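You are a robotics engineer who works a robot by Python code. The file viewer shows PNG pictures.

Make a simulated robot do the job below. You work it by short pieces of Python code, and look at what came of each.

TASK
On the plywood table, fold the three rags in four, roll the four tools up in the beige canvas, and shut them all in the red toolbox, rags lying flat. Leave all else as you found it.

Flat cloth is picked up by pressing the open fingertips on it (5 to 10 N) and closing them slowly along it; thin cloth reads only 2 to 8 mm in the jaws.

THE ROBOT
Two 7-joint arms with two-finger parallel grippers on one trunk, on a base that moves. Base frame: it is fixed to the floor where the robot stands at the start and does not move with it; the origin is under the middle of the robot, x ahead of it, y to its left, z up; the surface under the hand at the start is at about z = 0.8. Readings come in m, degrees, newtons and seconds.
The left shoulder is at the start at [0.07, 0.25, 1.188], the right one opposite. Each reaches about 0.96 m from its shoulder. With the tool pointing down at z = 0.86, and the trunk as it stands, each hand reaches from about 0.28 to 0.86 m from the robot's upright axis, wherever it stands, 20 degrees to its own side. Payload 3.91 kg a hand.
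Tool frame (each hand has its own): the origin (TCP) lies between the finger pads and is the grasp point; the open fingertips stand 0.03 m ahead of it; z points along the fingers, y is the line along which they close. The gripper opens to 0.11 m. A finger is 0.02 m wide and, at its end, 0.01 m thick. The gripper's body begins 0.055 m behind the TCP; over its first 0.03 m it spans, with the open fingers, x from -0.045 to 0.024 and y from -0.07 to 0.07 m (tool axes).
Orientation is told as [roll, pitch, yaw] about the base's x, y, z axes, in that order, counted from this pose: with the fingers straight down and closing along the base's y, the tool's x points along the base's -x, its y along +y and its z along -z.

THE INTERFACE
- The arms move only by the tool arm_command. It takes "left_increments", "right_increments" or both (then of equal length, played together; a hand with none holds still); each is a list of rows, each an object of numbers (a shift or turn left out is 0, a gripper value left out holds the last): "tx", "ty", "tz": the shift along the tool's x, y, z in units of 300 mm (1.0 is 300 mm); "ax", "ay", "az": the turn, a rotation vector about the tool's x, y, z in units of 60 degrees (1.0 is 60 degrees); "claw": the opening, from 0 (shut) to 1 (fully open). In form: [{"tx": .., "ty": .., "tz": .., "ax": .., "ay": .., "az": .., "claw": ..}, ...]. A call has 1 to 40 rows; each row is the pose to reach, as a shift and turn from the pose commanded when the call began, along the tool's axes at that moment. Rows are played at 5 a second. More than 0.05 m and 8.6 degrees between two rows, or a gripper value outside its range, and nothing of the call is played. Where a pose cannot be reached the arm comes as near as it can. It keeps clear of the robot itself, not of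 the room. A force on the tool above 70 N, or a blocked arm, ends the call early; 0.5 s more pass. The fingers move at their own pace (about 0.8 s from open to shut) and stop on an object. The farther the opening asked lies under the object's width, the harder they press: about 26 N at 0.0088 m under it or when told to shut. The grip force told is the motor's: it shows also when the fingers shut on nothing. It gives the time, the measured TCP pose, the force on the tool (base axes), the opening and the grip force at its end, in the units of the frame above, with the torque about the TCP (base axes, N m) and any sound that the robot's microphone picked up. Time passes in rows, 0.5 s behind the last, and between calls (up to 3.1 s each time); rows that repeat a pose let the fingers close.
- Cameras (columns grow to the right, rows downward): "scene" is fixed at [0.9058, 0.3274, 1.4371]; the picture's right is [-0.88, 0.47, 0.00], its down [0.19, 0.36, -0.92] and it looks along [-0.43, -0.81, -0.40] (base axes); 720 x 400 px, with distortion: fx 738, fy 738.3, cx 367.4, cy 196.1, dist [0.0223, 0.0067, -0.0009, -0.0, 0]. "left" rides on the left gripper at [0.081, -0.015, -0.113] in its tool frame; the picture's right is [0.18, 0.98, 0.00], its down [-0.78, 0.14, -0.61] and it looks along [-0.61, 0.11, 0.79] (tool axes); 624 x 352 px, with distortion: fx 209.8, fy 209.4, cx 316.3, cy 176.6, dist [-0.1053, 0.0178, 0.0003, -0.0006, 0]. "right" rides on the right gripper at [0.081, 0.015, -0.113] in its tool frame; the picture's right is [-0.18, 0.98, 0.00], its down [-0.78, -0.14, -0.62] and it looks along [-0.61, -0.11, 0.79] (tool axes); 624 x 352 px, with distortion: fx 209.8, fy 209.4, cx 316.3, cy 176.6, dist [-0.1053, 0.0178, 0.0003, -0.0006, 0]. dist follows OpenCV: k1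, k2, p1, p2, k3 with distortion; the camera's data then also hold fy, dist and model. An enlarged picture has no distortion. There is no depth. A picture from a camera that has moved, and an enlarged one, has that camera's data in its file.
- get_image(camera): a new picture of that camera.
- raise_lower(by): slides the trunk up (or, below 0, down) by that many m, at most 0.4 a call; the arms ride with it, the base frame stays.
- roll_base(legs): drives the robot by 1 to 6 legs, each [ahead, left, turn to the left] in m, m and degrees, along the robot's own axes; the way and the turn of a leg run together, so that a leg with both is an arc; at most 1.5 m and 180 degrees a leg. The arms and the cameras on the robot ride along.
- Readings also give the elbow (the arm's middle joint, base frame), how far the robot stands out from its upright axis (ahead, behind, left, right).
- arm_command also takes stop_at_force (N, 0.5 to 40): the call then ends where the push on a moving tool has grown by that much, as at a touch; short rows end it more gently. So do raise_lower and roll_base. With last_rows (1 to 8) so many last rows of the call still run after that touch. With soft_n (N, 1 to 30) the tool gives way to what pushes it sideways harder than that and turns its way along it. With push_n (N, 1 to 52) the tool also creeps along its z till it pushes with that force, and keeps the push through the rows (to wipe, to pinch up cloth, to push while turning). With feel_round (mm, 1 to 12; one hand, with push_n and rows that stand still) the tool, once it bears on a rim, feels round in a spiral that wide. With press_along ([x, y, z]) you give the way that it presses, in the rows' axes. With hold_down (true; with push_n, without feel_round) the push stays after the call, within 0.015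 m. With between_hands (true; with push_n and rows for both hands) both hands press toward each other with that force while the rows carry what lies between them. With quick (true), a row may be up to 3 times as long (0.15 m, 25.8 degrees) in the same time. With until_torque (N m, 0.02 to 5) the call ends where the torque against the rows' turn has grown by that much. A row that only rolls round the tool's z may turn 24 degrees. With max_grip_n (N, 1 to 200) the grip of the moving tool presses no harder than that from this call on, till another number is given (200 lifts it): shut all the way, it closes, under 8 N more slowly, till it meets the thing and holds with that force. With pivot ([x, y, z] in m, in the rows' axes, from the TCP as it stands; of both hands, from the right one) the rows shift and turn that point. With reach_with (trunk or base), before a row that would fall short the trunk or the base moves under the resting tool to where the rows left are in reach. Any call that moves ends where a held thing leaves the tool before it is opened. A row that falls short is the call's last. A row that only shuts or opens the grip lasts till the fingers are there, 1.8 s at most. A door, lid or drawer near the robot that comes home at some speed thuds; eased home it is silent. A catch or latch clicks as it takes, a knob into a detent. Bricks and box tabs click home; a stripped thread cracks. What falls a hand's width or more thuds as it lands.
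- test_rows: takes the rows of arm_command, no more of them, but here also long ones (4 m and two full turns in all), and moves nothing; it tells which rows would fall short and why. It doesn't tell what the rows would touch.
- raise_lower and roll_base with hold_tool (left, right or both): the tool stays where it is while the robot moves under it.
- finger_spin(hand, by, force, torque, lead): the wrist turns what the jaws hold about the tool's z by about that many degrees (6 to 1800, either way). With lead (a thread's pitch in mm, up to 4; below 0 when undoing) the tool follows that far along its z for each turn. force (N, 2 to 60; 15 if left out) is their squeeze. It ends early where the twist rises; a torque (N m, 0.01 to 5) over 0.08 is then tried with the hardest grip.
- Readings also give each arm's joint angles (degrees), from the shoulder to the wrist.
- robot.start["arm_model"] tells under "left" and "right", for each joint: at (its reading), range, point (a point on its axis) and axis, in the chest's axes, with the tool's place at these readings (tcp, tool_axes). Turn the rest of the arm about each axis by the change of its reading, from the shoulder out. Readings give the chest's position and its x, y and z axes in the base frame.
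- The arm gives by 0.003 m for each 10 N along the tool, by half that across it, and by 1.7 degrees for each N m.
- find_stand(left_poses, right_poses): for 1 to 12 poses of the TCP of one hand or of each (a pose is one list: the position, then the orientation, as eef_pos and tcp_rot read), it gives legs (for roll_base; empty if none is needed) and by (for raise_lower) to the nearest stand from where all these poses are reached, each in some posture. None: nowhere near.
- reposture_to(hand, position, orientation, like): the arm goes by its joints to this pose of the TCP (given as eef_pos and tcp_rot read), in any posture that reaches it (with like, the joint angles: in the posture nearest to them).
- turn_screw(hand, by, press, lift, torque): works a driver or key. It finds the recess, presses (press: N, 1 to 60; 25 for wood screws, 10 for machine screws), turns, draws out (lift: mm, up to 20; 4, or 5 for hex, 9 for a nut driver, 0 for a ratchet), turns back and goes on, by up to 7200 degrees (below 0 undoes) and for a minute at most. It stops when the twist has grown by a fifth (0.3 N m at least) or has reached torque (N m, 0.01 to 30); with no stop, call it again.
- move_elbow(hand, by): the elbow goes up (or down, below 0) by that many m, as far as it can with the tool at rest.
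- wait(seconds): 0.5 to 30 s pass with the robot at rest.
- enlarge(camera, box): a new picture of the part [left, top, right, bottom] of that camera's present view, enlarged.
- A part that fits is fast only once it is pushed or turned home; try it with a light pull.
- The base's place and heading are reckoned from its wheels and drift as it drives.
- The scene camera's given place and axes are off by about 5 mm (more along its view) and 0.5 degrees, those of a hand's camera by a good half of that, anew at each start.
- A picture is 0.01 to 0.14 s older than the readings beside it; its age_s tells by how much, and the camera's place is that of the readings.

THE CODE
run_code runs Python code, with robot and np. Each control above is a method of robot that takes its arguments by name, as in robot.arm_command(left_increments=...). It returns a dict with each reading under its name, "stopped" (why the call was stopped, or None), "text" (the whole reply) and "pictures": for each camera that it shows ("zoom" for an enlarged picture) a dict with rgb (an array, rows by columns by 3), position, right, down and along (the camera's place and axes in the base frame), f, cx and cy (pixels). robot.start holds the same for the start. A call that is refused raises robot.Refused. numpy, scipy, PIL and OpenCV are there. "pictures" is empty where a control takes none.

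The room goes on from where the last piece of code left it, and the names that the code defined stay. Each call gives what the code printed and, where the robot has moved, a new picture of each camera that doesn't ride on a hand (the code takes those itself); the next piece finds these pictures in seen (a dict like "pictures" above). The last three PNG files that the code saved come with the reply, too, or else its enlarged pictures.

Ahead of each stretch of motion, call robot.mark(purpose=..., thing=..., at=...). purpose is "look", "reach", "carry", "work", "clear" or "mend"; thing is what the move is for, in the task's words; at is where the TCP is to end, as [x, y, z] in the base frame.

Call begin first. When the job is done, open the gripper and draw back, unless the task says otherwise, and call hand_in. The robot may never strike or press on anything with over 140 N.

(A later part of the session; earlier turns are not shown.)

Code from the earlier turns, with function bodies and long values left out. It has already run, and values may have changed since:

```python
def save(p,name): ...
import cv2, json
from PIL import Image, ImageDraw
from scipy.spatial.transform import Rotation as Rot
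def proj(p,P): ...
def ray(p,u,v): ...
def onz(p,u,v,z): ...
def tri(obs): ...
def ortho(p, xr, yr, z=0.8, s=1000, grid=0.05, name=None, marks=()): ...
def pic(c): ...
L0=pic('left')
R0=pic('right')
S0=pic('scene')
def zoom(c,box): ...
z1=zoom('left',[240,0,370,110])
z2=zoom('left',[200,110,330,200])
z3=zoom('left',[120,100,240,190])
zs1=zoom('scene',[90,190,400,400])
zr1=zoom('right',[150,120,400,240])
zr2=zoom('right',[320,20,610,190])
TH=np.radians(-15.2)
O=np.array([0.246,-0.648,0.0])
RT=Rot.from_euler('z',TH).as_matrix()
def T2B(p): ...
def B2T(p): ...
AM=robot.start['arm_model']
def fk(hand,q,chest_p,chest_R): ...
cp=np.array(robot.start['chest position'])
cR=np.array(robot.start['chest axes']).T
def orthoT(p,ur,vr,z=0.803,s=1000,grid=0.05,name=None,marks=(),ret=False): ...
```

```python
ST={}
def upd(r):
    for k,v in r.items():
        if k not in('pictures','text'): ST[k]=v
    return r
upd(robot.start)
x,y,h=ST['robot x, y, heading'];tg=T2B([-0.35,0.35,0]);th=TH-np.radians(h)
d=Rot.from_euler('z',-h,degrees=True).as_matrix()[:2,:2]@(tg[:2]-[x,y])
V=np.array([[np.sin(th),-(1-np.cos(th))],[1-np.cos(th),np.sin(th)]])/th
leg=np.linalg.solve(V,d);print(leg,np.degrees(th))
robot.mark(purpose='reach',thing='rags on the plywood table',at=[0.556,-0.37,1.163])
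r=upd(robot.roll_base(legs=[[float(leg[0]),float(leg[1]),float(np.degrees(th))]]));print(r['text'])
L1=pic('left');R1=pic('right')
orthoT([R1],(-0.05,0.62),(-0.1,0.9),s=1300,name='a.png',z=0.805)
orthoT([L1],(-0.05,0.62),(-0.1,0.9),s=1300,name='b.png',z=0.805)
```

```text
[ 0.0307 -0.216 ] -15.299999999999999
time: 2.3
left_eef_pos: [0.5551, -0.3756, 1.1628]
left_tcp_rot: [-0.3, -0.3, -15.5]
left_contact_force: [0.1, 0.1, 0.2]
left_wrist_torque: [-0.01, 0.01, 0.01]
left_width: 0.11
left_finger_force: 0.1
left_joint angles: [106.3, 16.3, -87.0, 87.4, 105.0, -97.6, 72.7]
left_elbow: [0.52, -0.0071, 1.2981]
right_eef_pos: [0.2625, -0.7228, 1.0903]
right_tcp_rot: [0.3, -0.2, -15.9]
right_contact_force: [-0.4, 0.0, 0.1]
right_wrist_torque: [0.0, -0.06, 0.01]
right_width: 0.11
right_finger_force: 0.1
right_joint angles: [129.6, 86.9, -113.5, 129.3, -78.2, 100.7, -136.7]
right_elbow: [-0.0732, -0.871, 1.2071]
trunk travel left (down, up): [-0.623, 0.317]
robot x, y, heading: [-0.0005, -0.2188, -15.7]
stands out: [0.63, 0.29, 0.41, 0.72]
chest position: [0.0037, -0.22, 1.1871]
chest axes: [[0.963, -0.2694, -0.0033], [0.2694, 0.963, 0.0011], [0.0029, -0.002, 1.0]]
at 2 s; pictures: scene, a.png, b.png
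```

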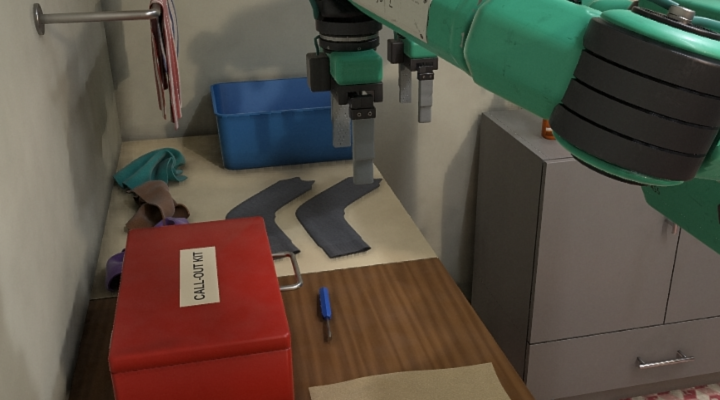

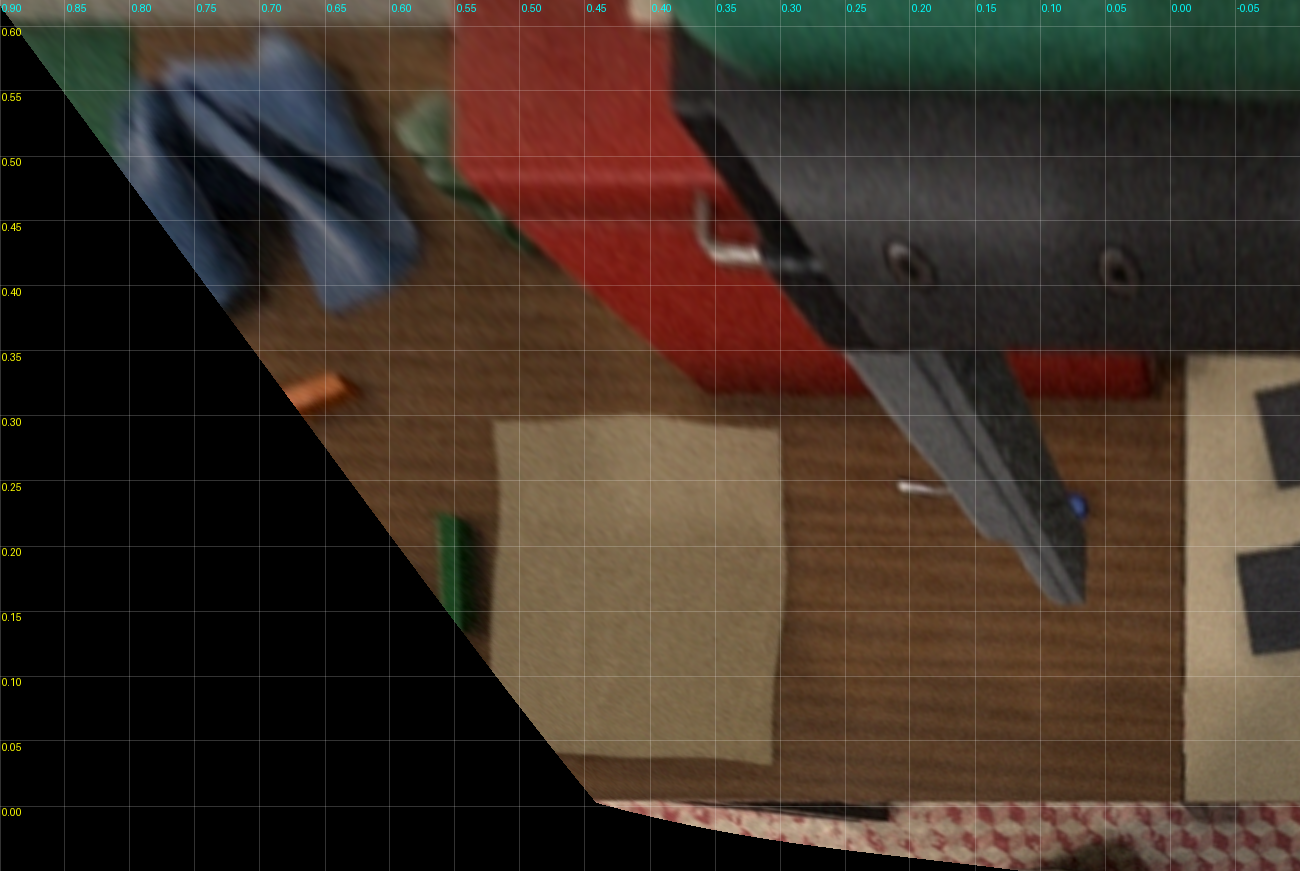

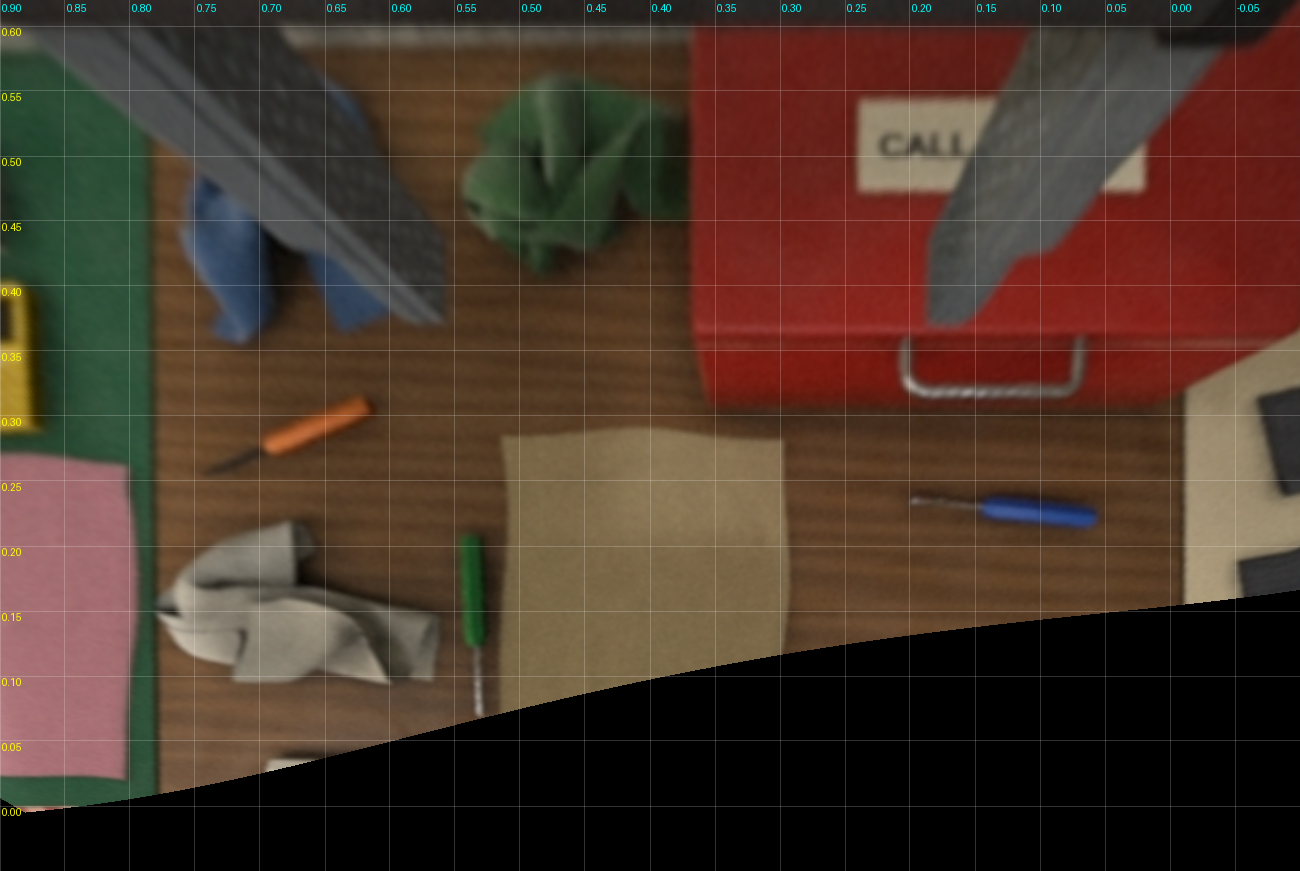

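```python
from scipy.interpolate import PchipInterpolator, CubicHermiteSpline
from scipy.optimize import least_squares
R00=np.diag([-1.,1,-1])
def E(a,d): return Rot.from_euler(a,d,degrees=True).as_matrix()
def ori(yaw=0,ru=0,rv=0): return E('x',ru)@E('y',rv)@E('z',yaw)@R00     # in table frame
def cur(h):
    return B2T(ST[h+'_eef_pos']), RT.T@E('xyz',ST[h+'_tcp_rot'])@R00
def tip(h):
    p,R=cur(h);return p+0.03*R[:,2]
def rpyB(R): return Rot.from_matrix(RT@R@R00.T).as_euler('xyz',degrees=True)
CW={'left':0.11,'right':0.11}
def K(p=None,R=None,w=None,v=0.22,t=None,stop=False): return dict(p=p,R=R,w=w,v=v,t=t,stop=stop)
# key points are FINGERTIP points in the table frame
def _fill(h,keys):
    p,R=cur(h);P=[p+0.03*R[:,2]];Rs=[R];W=[CW[h]];D=[];S=[True]
    for k in keys:
        P.append(P[-1] if k['p'] is None else np.array(k['p'],float));Rs.append(Rs[-1] if k['R'] is None else k['R']);W.append(W[-1] if k['w'] is None else k['w'])
        ang=np.degrees(Rot.from_matrix(Rs[-1]@Rs[-2].T).magnitude())
        D.append(k['t'] if k['t'] else max(np.linalg.norm(P[-1]-P[-2])/(k['v']*0.8),ang/32,abs(W[-1]-W[-2])/0.13,0.2));S.append(k['stop'])
    S[-1]=True
    return np.array(P),Rs,np.array(W),np.array(D),S
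def _samp(P,Rs,W,D,S,n):
    t=np.r_[0,np.cumsum(D)];ts=np.linspace(0,t[-1],n+1)[1:]
    Q=np.array([Rot.from_matrix(R).as_quat() for R in Rs])
    for i in range(1,len(Q)):
        if Q[i]@Q[i-1]<0:Q[i]*=-1
    Y=np.c_[P,Q,W];d=PchipInterpolator(t,Y).derivative()(t)
    for i,s in enumerate(S):
        if s:d[i]*=0
    d[0]=0.5*(Y[1]-Y[0])/D[0];d[-1]=0.4*(Y[-1]-Y[-2])/D[-1]
    y=CubicHermiteSpline(t,Y,d)(ts)
    return [(a[:3],Rot.from_quat(a[3:7]).as_matrix(),a[7]) for a in y]
def plan(L=None,R=None,sync=False):
    F={h:_fill(h,k) for h,k in(('left',L),('right',R)) if k}
    if sync and len(F)==2:
        D=np.maximum(F['left'][3],F['right'][3]);F={h:f[:3]+(D,f[4]) for h,f in F.items()}
    n=max(1,int(np.ceil(max(f[3].sum() for f in F.values())*5-1e-6)))
    while True:
        out={h:_samp(*f,n) for h,f in F.items()};ok=True
        for h,s in out.items():
            p,Rr=cur(h)
            for a,Rn,w in s:
                q=a-0.03*Rn[:,2]
                if np.linalg.norm(q-p)>0.049 or np.degrees(Rot.from_matrix(Rn@Rr.T).magnitude())>8.4: ok=False
                p,Rr=q,Rn
        if ok: return out
        n+=1
def torows(h,s,base=None):
    p0,R0_=base or cur(h);rows=[]
    for a,Rn,w in s:
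        t=R0_.T@(a-0.03*Rn[:,2]-p0)/0.3;r=np.degrees(Rot.from_matrix(R0_.T@Rn).as_rotvec())/60
        rows.append(dict(tx=float(t[0]),ty=float(t[1]),tz=float(t[2]),ax=float(r[0]),ay=float(r[1]),az=float(r[2]),claw=float(np.clip(w/0.11,0,1))))
    return rows
def status(hs=('left','right')):
    for h in hs:
        p,R=cur(h);print(h,'tip',tip(h),'z',R[:,2].round(2),'x',R[:,0].round(2),'w',ST[h+'_width'],'g',ST[h+'_finger_force'],'F',(RT.T@ST[h+'_contact_force']).round(1),'q',ST[h+'_joint angles'])
def test(L=None,R=None,sync=False):
    out=plan(L,R,sync);n=len(next(iter(out.values())));idx=np.unique(np.linspace(0,n-1,min(n,40)).round().astype(int))
    r=robot.test_rows(**{h+'_increments':torows(h,[s[i] for i in idx]) for h,s in out.items()});print(n,'rows:',r['text'])
LOG=[]
def play(out,quiet=False,**kw):
    n=len(next(iter(out.values())));m=int(np.ceil(n/40));cuts=np.linspace(0,n,m+1).round().astype(int)
    for a,b in zip(cuts[:-1],cuts[1:]):
        r=upd(robot.arm_command(**{h+'_increments':torows(h,s[a:b]) for h,s in out.items()},**kw));LOG.append(r['text'])
        for h,s in out.items():CW[h]=float(np.clip(s[b-1][2],0,0.11))
        if r['stopped']: print('STOPPED:',r['stopped']);break
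    extra=[l for l in r['text'].split('\n') if not l.startswith(('left_','right_','time','trunk travel','robot x','stands out','chest '))]
    if extra:print(' | '.join(extra))
    if not quiet: print('t',ST['time'],'rows',n);status(list(out))
    return r
def go(L=None,R=None,sync=False,quiet=False,**kw): return play(plan(L,R,sync),quiet=quiet,**kw)
def mark(purpose,thing,p): robot.mark(purpose=purpose,thing=thing,at=[round(float(a),3) for a in T2B(np.array(p,float)+[0,0,0.03])])
def ik(h,ptip,R,q0,wq=0.0005):
    cp=np.array(ST['chest position']);cR=np.array(ST['chest axes']).T;pB=T2B(np.array(ptip)-0.03*R[:,2]);RB=RT@R
    rg=np.array(AM[h]['range']);q0=np.clip(np.array(q0,float),rg[:,0]+1,rg[:,1]-1)
    def f(q):
        P,Rr,_=fk(h,q,cp,cR);return np.r_[(P-pB)*10,Rot.from_matrix(Rr@RB.T).as_rotvec()*3,wq*(q-q0)]
    s=least_squares(f,q0,bounds=(rg[:,0],rg[:,1]));P,Rr,pts=fk(h,s.x,cp,cR)
    return s.x.round(1),round(np.linalg.norm(P-pB),4),B2T(pts[3]).round(3)
def zoomT(c,P,half,base=None):
    # enlarged picture round a table-frame point; half = half width in m
    b=base or pic(c);PB=T2B(P);pts=np.array([PB+half*np.array(a) for a in[(1,0,0),(-1,0,0),(0,1,0),(0,-1,0),(0,0,.5),(0,0,-.5)]])
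    uv=proj(b,pts);H,W=b['rgb'].shape[:2]
    box=[max(0,np.nanmin(uv[:,0])),max(0,np.nanmin(uv[:,1])),min(W,np.nanmax(uv[:,0])),min(H,np.nanmax(uv[:,1]))]
    return zoom(c,box)
def show(p,name,k=2,pts=()):
    im=Image.fromarray(p['rgb']);im=im.resize((im.width*k,im.height*k),Image.LANCZOS);D=ImageDraw.Draw(im)
    for i,P in enumerate(pts):
        u,v=(proj(p,T2B(P))+.5)*k
        if np.isfinite(u):D.ellipse([u-4,v-4,u+4,v+4],outline=(255,0,255),width=2);D.text((u+6,v),str(i),fill=(255,255,0))
    im.save(name)
def px(p,u,v,z,k=2): return B2T(onz(p,u/k-.5+.5/k,v/k-.5+.5/k,z))
def triT(obs,k=2):
    X,e=tri([(p,u/k-.5+.5/k,v/k-.5+.5/k) for p,u,v in obs]);return B2T(X),e
status()
zg1=zoomT('left',[0.15,0.67,0.82],0.13,L1);zgr1=zoomT('left',[0.48,0.46,0.82],0.11,L1)
show(zg1,'a.png');show(zgr1,'b.png')
print(ik('right',[0.2,0.10,0.93],ori(90,15,-5),[106,40,-87,100,105,-90,0]))
```

```text
left tip [0.227  0.3438 1.1328] z [ 0.01 -0.01 -1.  ] x [-1.    0.01 -0.01] w 0.11 g 0.1 F [0.1 0.1 0.2] q [106.3, 16.3, -87.0, 87.4, 105.0, -97.6, 72.7]
right tip [ 0.0356 -0.0677  1.0603] z [ 0.    0.01 -1.  ] x [-1.    0.01 -0.  ] w 0.11 g 0.1 F [-0.4 -0.1  0.1] q [129.6, 86.9, -113.5, 129.3, -78.2, 100.7, -136.7]
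(array([ 88.5,  59.1, -95.2, 111.2,  92.5, -69.4, -38.8]), np.float64(0.0), array([-0.062, -0.234,  1.18 ]))
at 2 s; pictures: a.png, b.png
```

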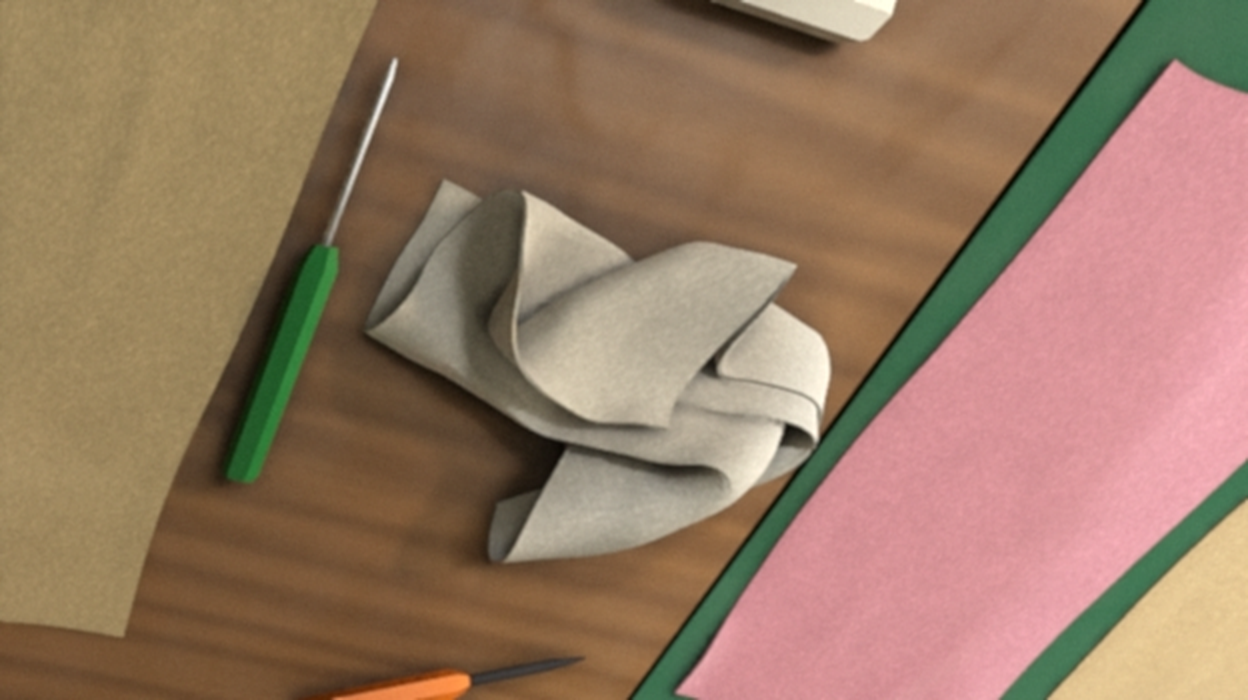

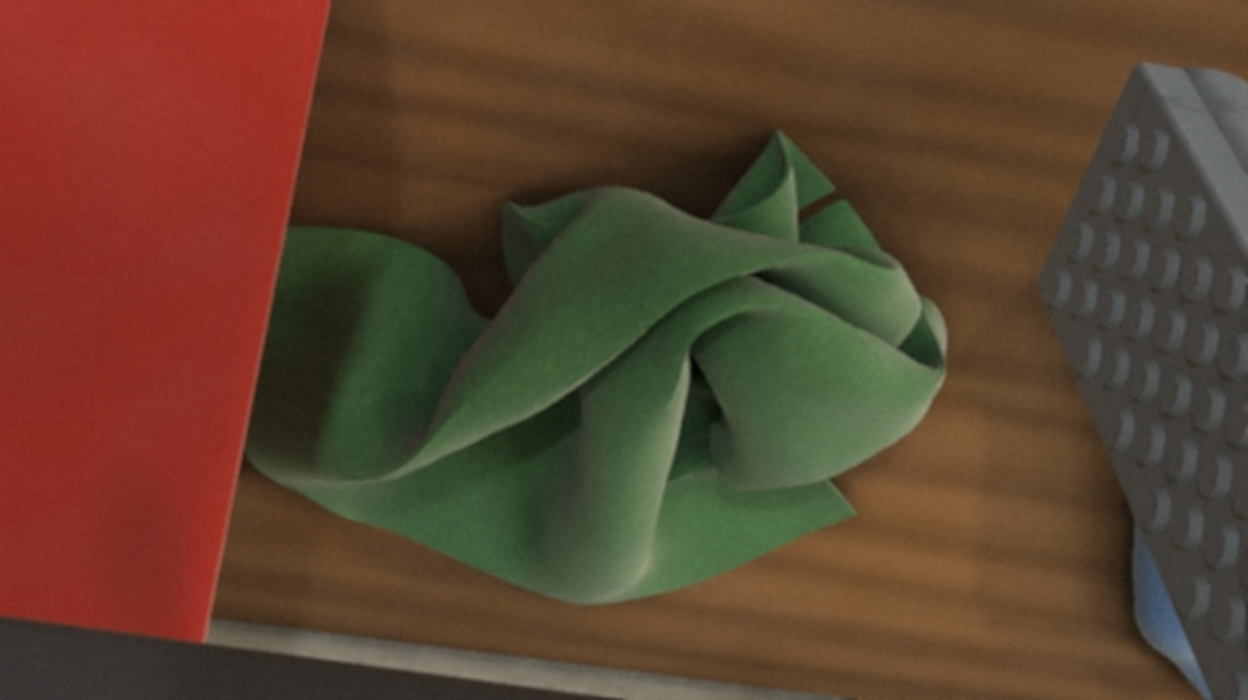

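```python
Rb=ori(95,15,-5)
qg,e,el=ik('right',[0.19,0.09,0.97],Rb,[100,50,-90,105,100,-80,-30]);print(qg,e,el)
q0=np.array(ST['right_joint angles']);cp=np.array(ST['chest position']);cR=np.array(ST['chest axes']).T
for s in np.linspace(0,1,11):
    P,R,pts=fk('right',q0+(qg-q0)*s,cp,cR);print(round(s,1),B2T(P+0.03*R[:,2]),B2T(pts[5]),B2T(pts[3]))
test(L=[K([0.12,0.66,0.95],ori(0),w=0.06)])
```

```text
[ 92.5  61.5 -93.9 113.2  96.  -73.1 -44. ] 0.0 [-0.076 -0.243  1.195]
0.0 [ 0.0318 -0.0657  1.0621] [ 0.0307 -0.0664  1.2821] [-0.2489 -0.2977  1.2071]
0.1 [0.0426 0.028  1.0769] [ 0.0458 -0.0605  1.2783] [-0.2336 -0.2957  1.2158]
0.2 [0.0591 0.1072 1.1229] [ 0.0611 -0.0535  1.2731] [-0.2172 -0.2928  1.2224]
0.3 [0.0933 0.1577 1.1842] [ 0.0764 -0.0456  1.2666] [-0.1999 -0.2891  1.2269]
0.4 [0.1485 0.1748 1.2374] [ 0.0916 -0.0367  1.2587] [-0.1821 -0.2847  1.2292]
0.5 [0.2165 0.1633 1.26  ] [ 0.1065 -0.0269  1.2493] [-0.1638 -0.2795  1.2292]
0.6 [0.2799 0.1357 1.2397] [ 0.1209 -0.0163  1.2386] [-0.1455 -0.2736  1.227 ]
0.7 [0.3182 0.1068 1.1792] [ 0.1347 -0.0049  1.2265] [-0.1273 -0.2669  1.2224]
0.8 [0.316  0.0882 1.0967] [0.1477 0.0072 1.213 ] [-0.1095 -0.2595  1.2156]
0.9 [0.2698 0.084  1.0187] [0.1599 0.0199 1.1982] [-0.0923 -0.2514  1.2066]
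1.0 [0.1906 0.0899 0.9706] [0.171  0.0332 1.1822] [-0.0761 -0.2426  1.1955]
11 rows: every row is in reach
at 2 s; pictures: scene
```

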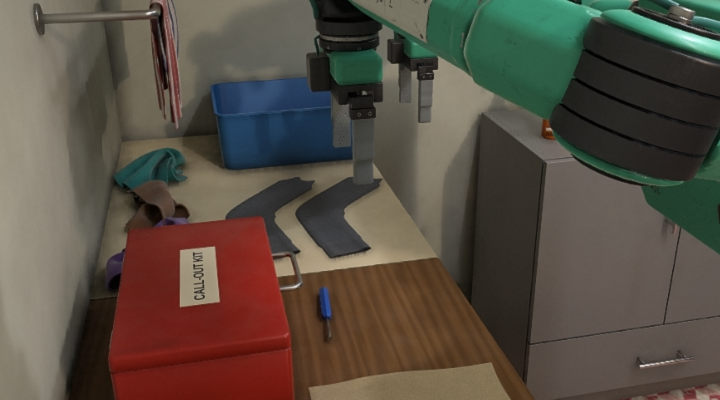

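```python
def onplane(p,u,v,axis,val):
    o=B2T(p['position']);d=RT.T@ray(p,u,v);return o+d*(val-o[axis])/d[axis]
print('rail at wall',onplane(S0,38,20,0,0.59))
S1=seen['scene'];TIP1={h:cur(h) for h in('left','right')};zt1=zoom('scene',[320,90,440,200])
mark('reach','grey rag',[0.12,0.66,0.95])
go(L=[K([0.12,0.66,0.95],ori(0),w=0.06)])
mark('reach','blue screwdriver (one of the four tools)',[0.19,0.09,0.97])
r=upd(robot.reposture_to(hand='right',position=[float(a) for a in T2B(np.array([0.19,0.09,0.97])-0.03*Rb[:,2])],orientation=[float(a) for a in rpyB(Rb)],like=[float(a) for a in qg]));print(r['stopped'],r['time']);status()
L2=pic('left');R2=pic('right')
zg2=zoomT('left',[0.15,0.67,0.82],0.12,L2);show(zg2,'a.png');show(R2,'b.png')
orthoT([R2],(0.0,0.4),(-0.05,0.55),s=2000,name='c.png',z=0.808)
```

```text
rail at wall [0.59   0.0155 1.2479]
left joints allow a turn about the tool's z of: [230.0, -110.0]
t 5.8 rows 11
left tip [0.1198 0.6605 0.9502] z [ 0.  0. -1.] x [-1.  0. -0.] w 0.059 g 0.1 F [ 0.  -0.1 -0.1] q [92.4, 67.1, -95.4, 123.8, 88.5, -86.7, 57.0]
None 11.1
left tip [0.1195 0.6607 0.9507] z [ 0.  0. -1.] x [-1.  0. -0.] w 0.059 g 0.0 F [0. 0. 0.] q [92.3, 67.2, -95.4, 124.0, 88.5, -86.7, 57.1]
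right tip [0.1901 0.0904 0.9697] z [ 0.09  0.26 -0.96] x [ 0.09 -0.96 -0.25] w 0.11 g 0.1 F [-0.3 -0.1 -0.3] q [89.7, 61.8, -90.4, 113.9, 95.0, -74.5, -43.4]
at 11 s; pictures: scene, a.png, b.png, c.png
```

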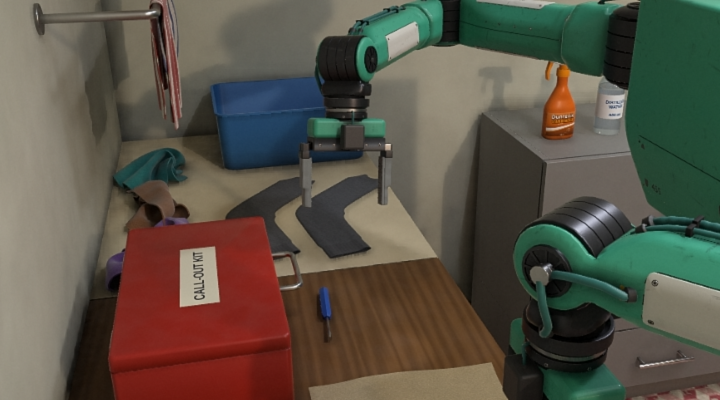

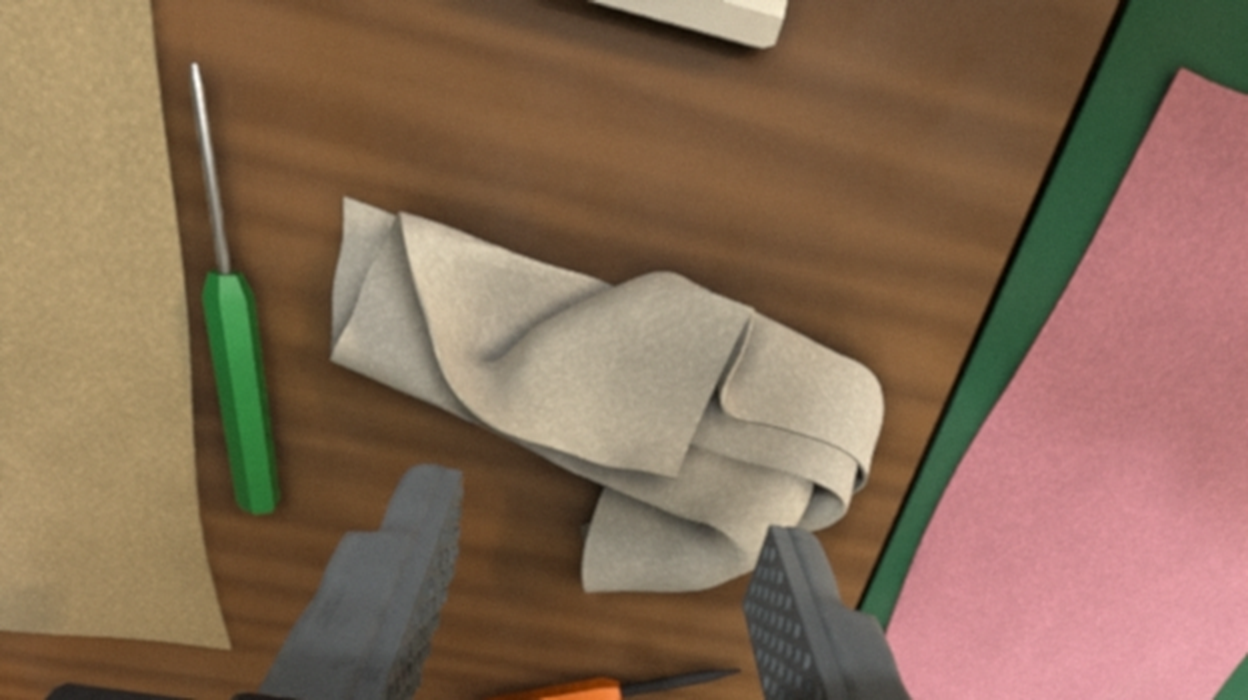

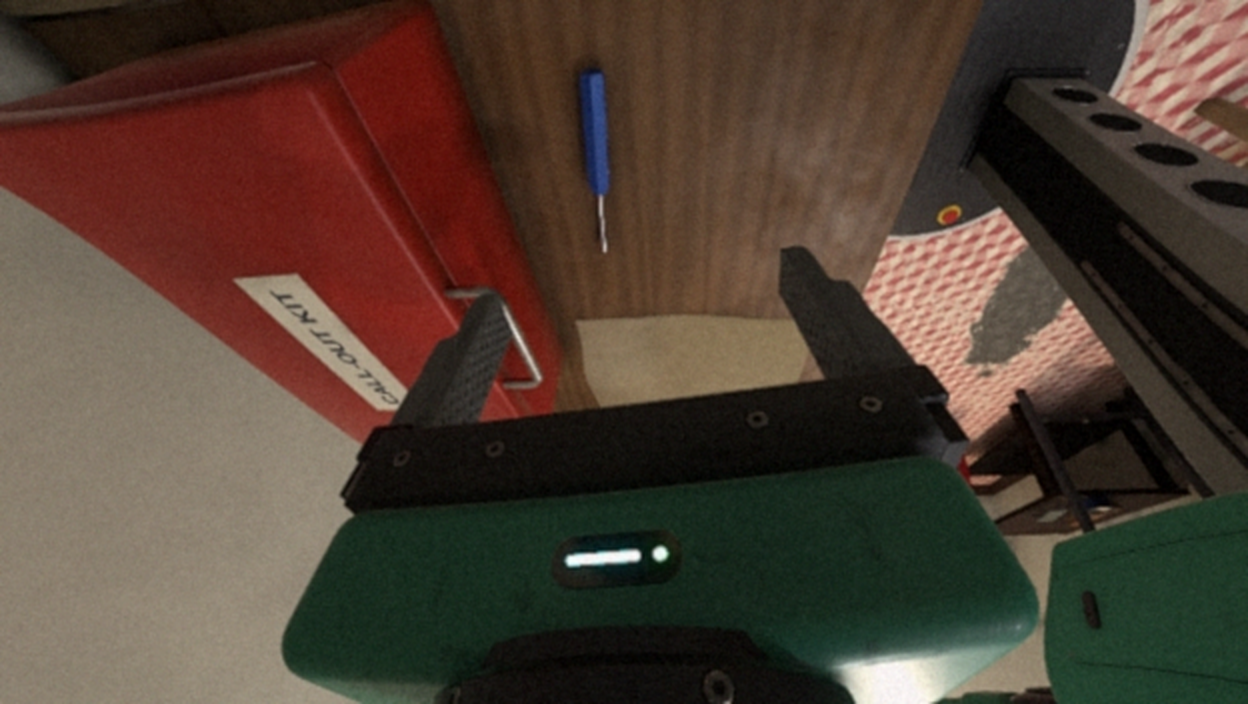

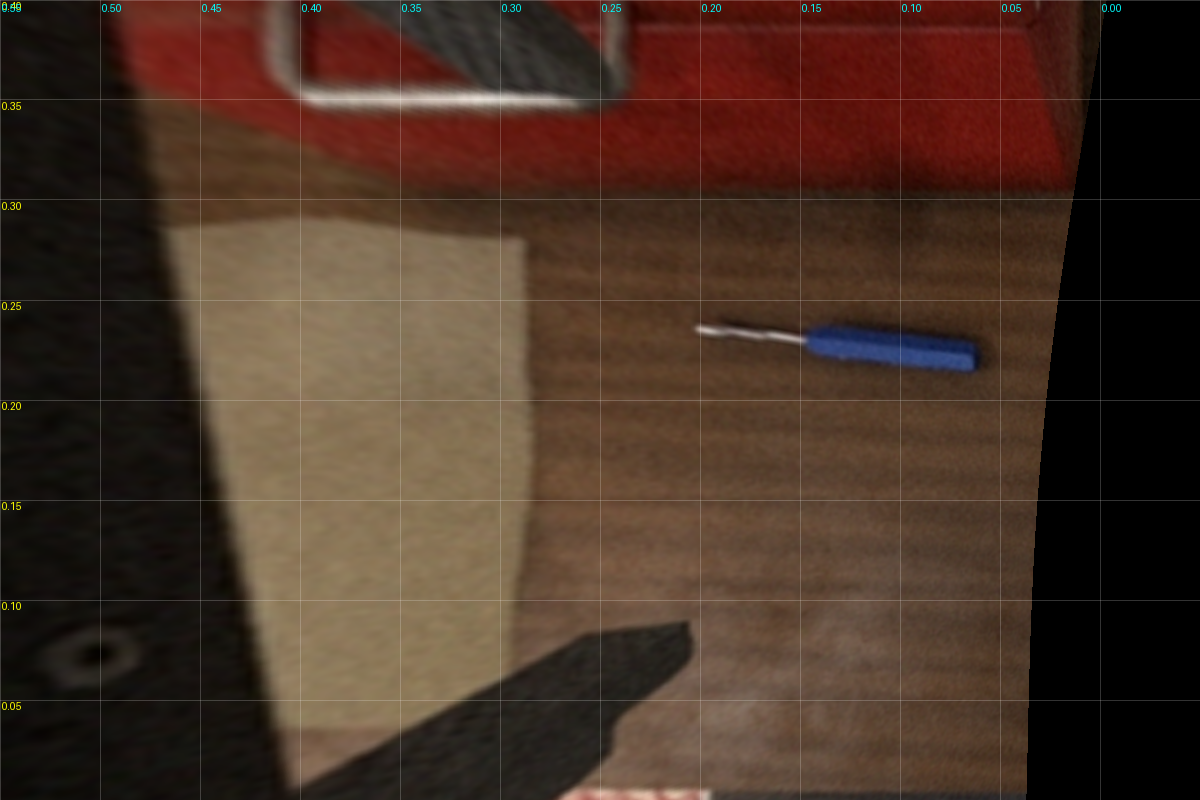

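```python
Rb=ori(84,12,-4)
mark('reach','blue screwdriver (one of the four tools)',[0.226,0.104,0.805])
go(R=[K([0.218,0.10,0.88],Rb,w=0.036),K([0.226,0.104,0.82],v=0.15)])
R3=pic('right');show(R3,'a.png',pts=[tip('right'),[0.226,0.104,0.808]])
go(R=[K([0.226,0.104,0.792],t=1.4)],stop_at_force=3)
```

```text
right joints allow a turn about the tool's z of: [200.0, -130.0]
t 12.7 rows 6
right tip [0.2259 0.1038 0.8197] z [ 0.07  0.21 -0.98] x [-0.1  -0.97 -0.21] w 0.0365 g 0.2 F [-0.1 -0.4  0.1] q [77.8, 52.8, -96.5, 102.5, 83.8, -64.1, -34.2]
STOPPED: stopped in row 6 (right hand): the force on the tool changed by as much as was asked; the commanded pose now lies on the row's line, as far along as the tool got
right joints allow a turn about the tool's z of: [210.0, -130.0] | stopped in row 6 (right hand): the force on the tool changed by as much as was asked; the commanded pose now lies on the row's line, as far along as the tool got
t 14.4 rows 7
right tip [0.2262 0.1036 0.803 ] z [ 0.07  0.21 -0.98] x [-0.1  -0.97 -0.21] w 0.0365 g 0.1 F [-0.1 -0.3  0.1] q [76.1, 52.3, -96.6, 101.4, 82.7, -62.8, -34.6]
at 14 s; pictures: scene, a.png
```

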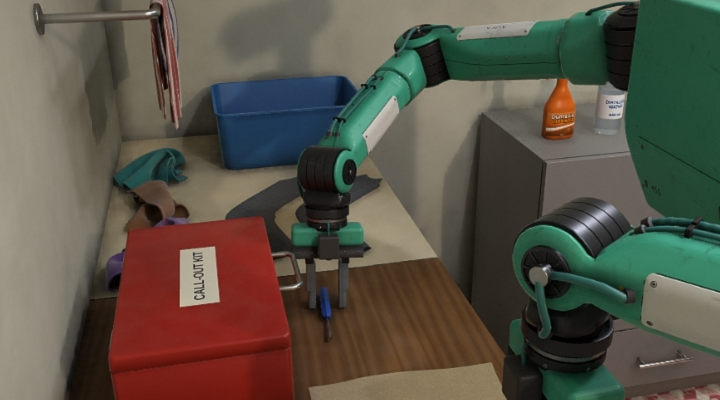

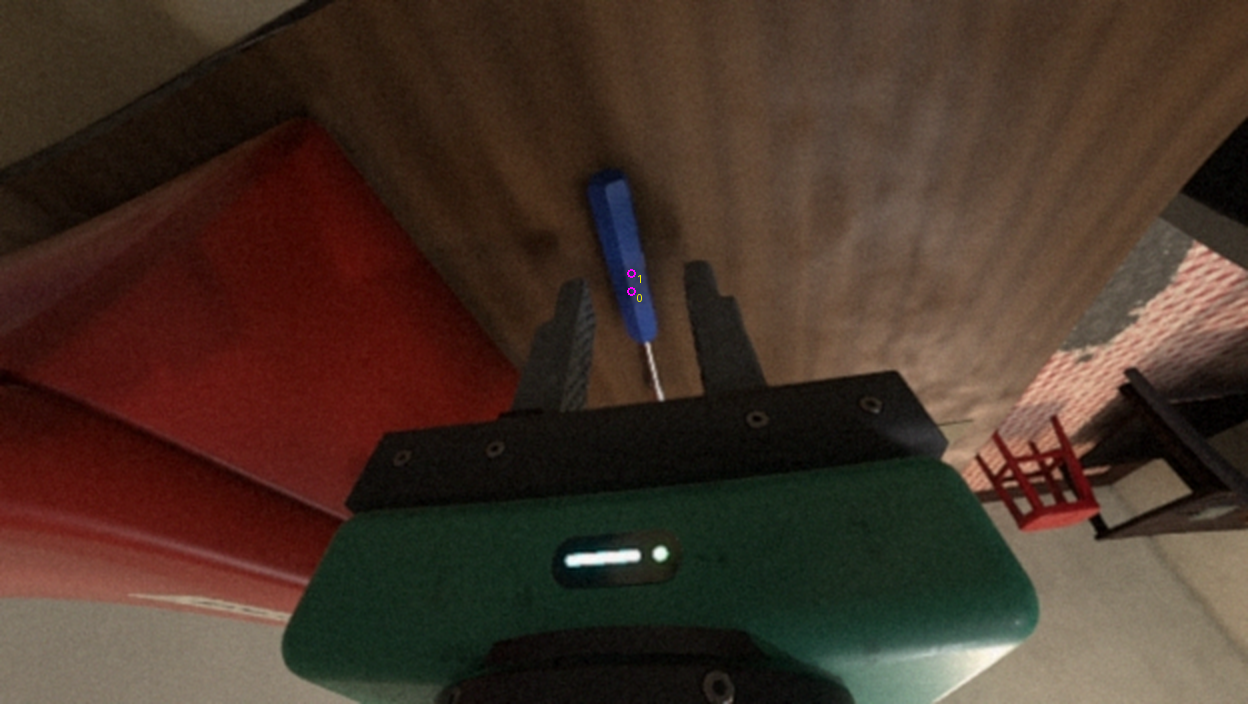

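```python
go(R=[K([0.2262,0.1036,0.8045],w=0.0,t=0.6),K(t=0.4)])
assert 0.008<ST['right_width']<0.02
Rb2=E('z',6)@Rb
mark('carry','blue screwdriver onto the canvas',[0.155,0.371,0.807])
go(R=[K([0.205,0.115,0.845],v=0.15),K([0.165,0.25,0.86]),K([0.155,0.365,0.83],Rb2),K([0.155,0.371,0.8075],v=0.07)])
R4=pic('right');show(R4,'a.png',pts=[tip('right')])
```

```text
right joints allow a turn about the tool's z of: [210.0, -130.0]
t 16.0 rows 5
right tip [0.2254 0.1036 0.8039] z [ 0.06  0.21 -0.98] x [-0.1  -0.97 -0.21] w 0.0147 g 26.0 F [-0.1 -0.1 -0.2] q [76.2, 52.3, -96.5, 101.5, 82.8, -63.1, -34.6]
right joints allow a turn about the tool's z of: [220.0, -170.0]
t 19.4 rows 12
right tip [0.1559 0.3706 0.8082] z [ 0.06  0.21 -0.98] x [-0.   -0.98 -0.21] w 0.0147 g 26.0 F [-0.1 -0.1  0. ] q [75.4, 22.6, -97.6, 104.5, 71.2, -68.4, -5.2]
at 19 s; pictures: scene, a.png
```

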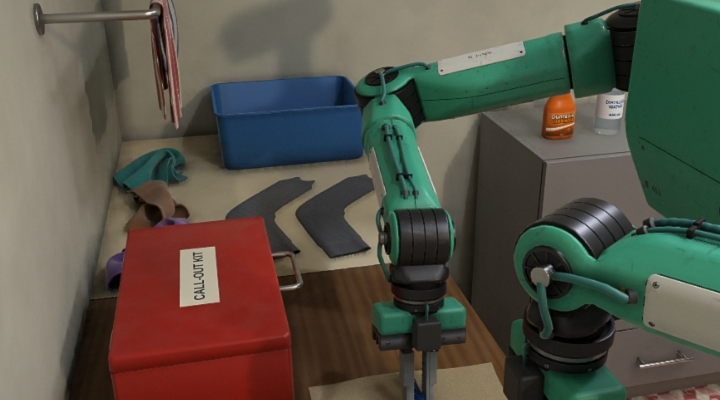

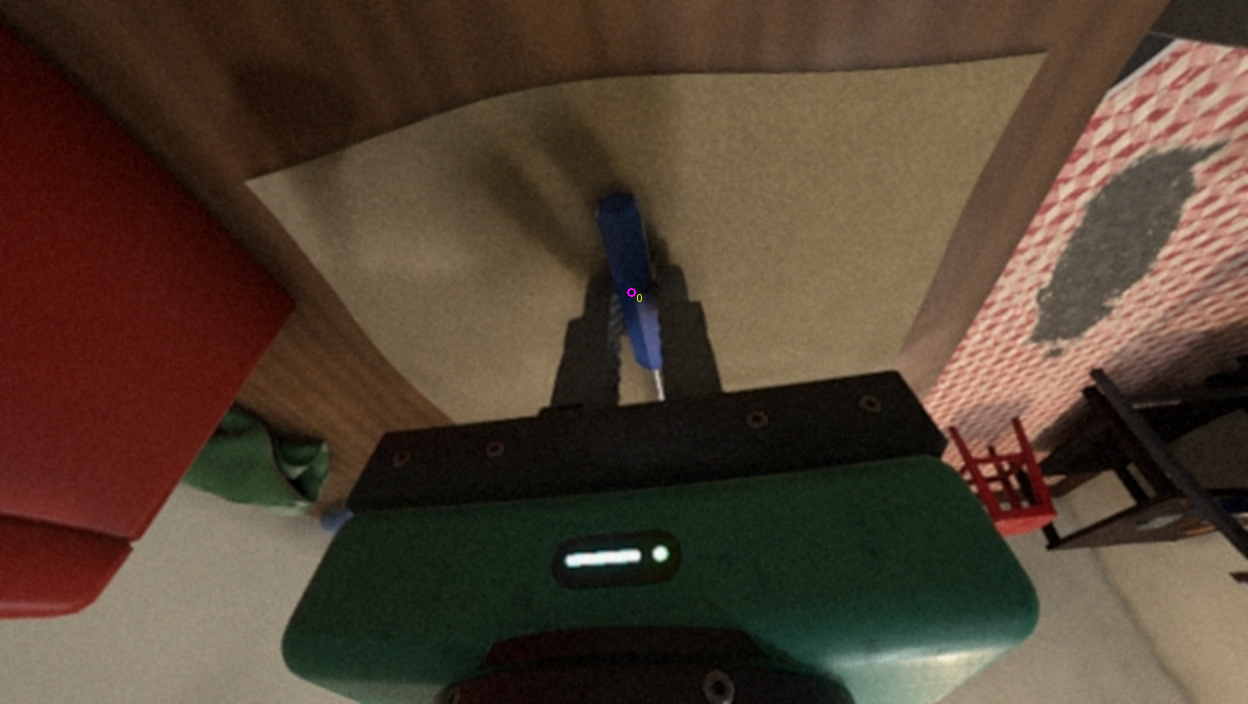

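```python
a=dict(A=(445,180),f1=(367,330),peak=(523,192),B=(668,425),f2=(797,264),C=(497,503),f3=(500,561),gtip=(395,60),canv=(124,635),loop=(716,370))
b=dict(A=(344,197),f1=(333,358),peak=(401,212),B=(679,475),f2=(753,315),C=(583,526),f3=(587,591),gtip=(195,64),canv=(230,648),loop=(722,402))
for k in a: print(k,*triT([(zg1,*a[k]),(zg2,*b[k])]))
def tipcorners(h):
    p,R=cur(h);w=ST[h+'_width']/2
    return [p+R@np.array([sx*0.01,sy*w,0.03]) for sx,sy in((1,-1),(1,1),(-1,-1),(-1,1))]
zl=zoom('left',[250,110,380,190]);show(zl,'a.png',pts=tipcorners('left'))
zr=zoom('right',[280,115,360,175]);show(zr,'b.png',pts=tipcorners('right'))
```

```text
A [0.0936 0.5707 0.7992] [[0.7, -4.3], [1.4, 4.5]]
f1 [0.1441 0.5659 0.8016] [[0.0, -2.9], [1.1, 3.0]]
peak [0.0925 0.5924 0.8159] [[1.1, -6.1], [1.9, 6.6]]
B [0.1537 0.6927 0.8274] [[-0.2, -1.4], [0.5, 1.4]]
f2 [0.0974 0.7036 0.8252] [[0.1, -1.1], [0.3, 1.2]]
C [0.1964 0.6639 0.796 ] [[-0.3, -1.2], [0.5, 1.3]]
f3 [0.2171 0.6692 0.8124] [[-0.3, -1.0], [0.4, 1.1]]
gtip [0.0665 0.5309 0.8047] [[1.1, -5.3], [2.1, 5.9]]
canv [0.2829 0.5151 0.8026] [[-0.5, -1.6], [0.7, 1.6]]
loop [0.131  0.7041 0.8173] [[-0.2, -4.3], [1.3, 4.6]]
at 19 s; pictures: a.png, b.png
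```

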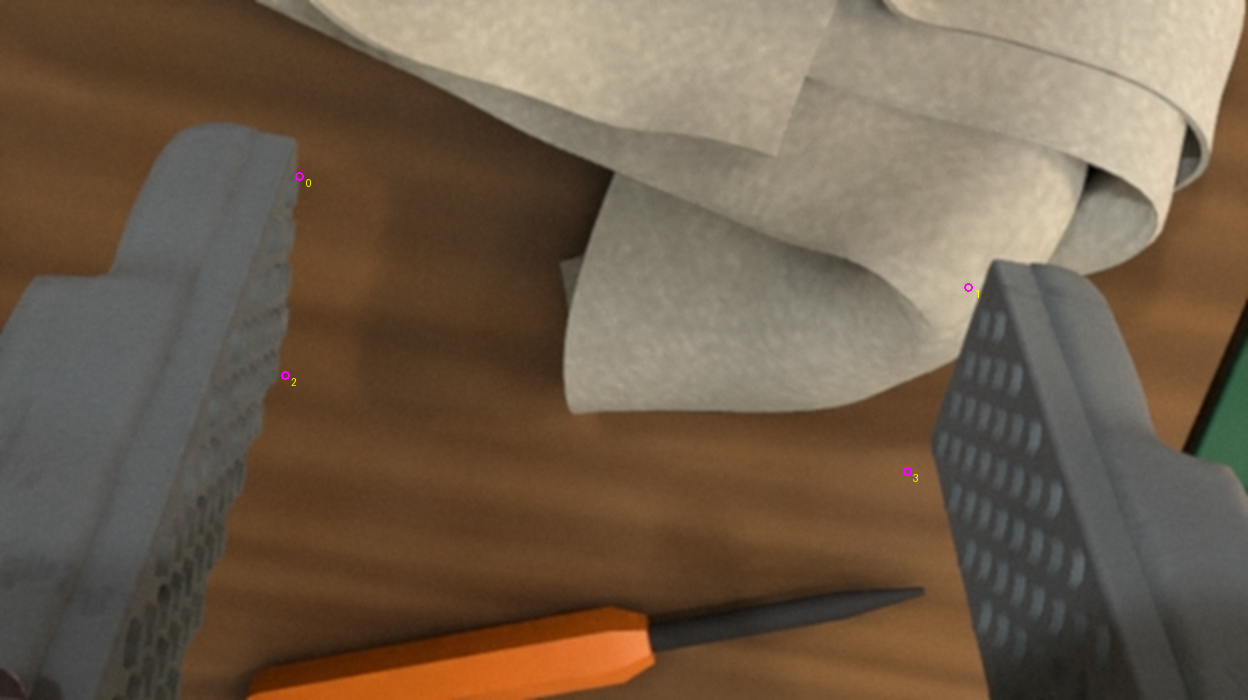

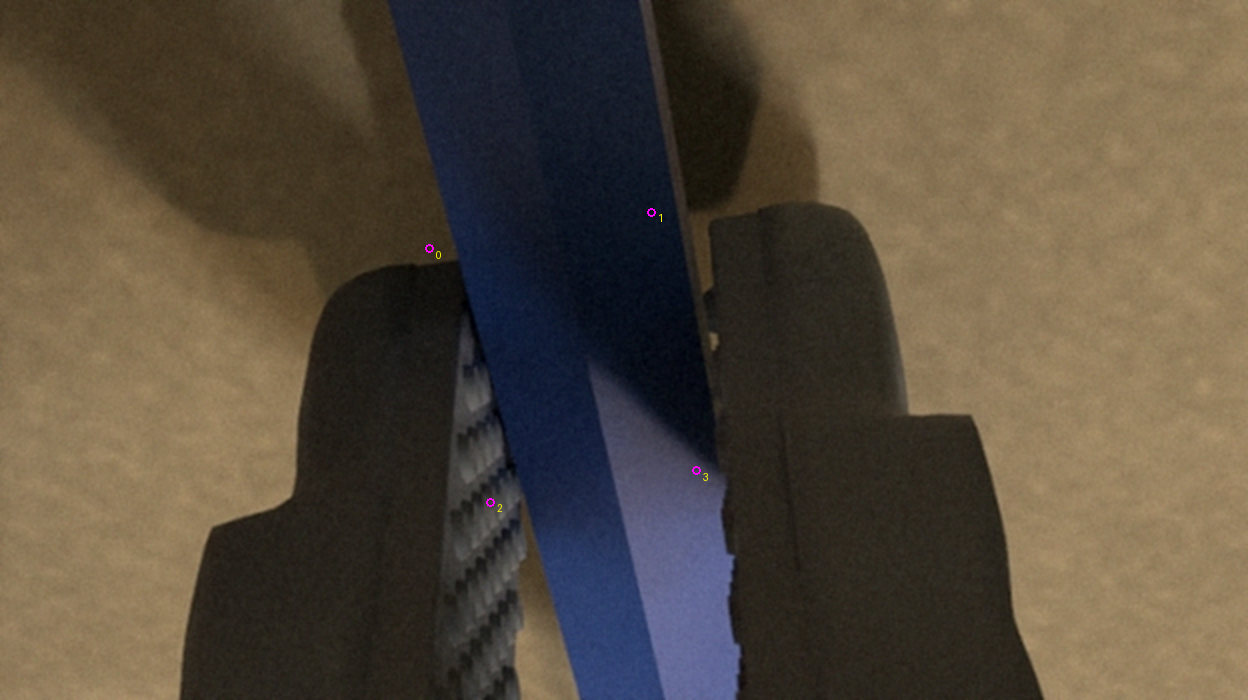

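```python
CO={'left':(0.0010,-0.0028),'right':(0.0034,0.0005),'scene':(0,0)}
def fix(p,c):
    if not p.get('fixed'):
        p['position']=np.asarray(p['position'])-CO[c][0]*np.asarray(p['right'])-CO[c][1]*np.asarray(p['down']);p['fixed']=True
    return p
def pic(c): return fix(robot.get_image(camera=c)['pictures'][c],c)
def zoom(c,box): return fix(robot.enlarge(camera=c,box=[int(b) for b in box])['pictures']['zoom'],c)
for p in(zg1,zg2,zgr1,L1,L2):fix(p,'left')
G={k:triT([(zg1,*a[k]),(zg2,*b[k])])[0] for k in a};print(G)
mark('clear','blue screwdriver',[0.12,0.2,0.95])
go(R=[K(w=0.028,t=0.4,stop=True),K([0.152,0.362,0.85],v=0.15),K([0.13,0.2,0.95],w=0.04)],quiet=True)
mark('reach','grey rag corner',[0.214,0.678,0.80])
go(L=[K([0.214,0.678,0.85],ori(-90),w=0.038)])
L3=pic('left');zg3=zoomT('left',[0.19,0.68,0.81],0.07,L3);show(zg3,'a.png',pts=[G['C'],G['f3'],G['B'],[0.214,0.678,0.80]]);show(L3,'b.png')
```

```text
{'A': array([0.0959, 0.5701, 0.8009]), 'f1': array([0.1464, 0.5653, 0.8033]), 'peak': array([0.0949, 0.5918, 0.8177]), 'B': array([0.156 , 0.6921, 0.8292]), 'f2': array([0.0997, 0.703 , 0.827 ]), 'C': array([0.1988, 0.6633, 0.7977]), 'f3': array([0.2195, 0.6686, 0.8141]), 'gtip': array([0.0688, 0.5303, 0.8064]), 'canv': array([0.2852, 0.5145, 0.8043]), 'loop': array([0.1333, 0.7035, 0.819 ])}
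right joints allow a turn about the tool's z of: [190.0, -150.0]
left joints allow a turn about the tool's z of: [130.0, -210.0]
t 26.0 rows 15
left tip [0.2139 0.678  0.8503] z [-0.  0. -1.] x [0. 1. 0.] w 0.037 g 0.1 F [-0.1  0.2 -0.1] q [84.9, 57.9, -100.5, 103.7, 83.6, -76.3, -42.8]
at 26 s; pictures: scene, a.png, b.png
```

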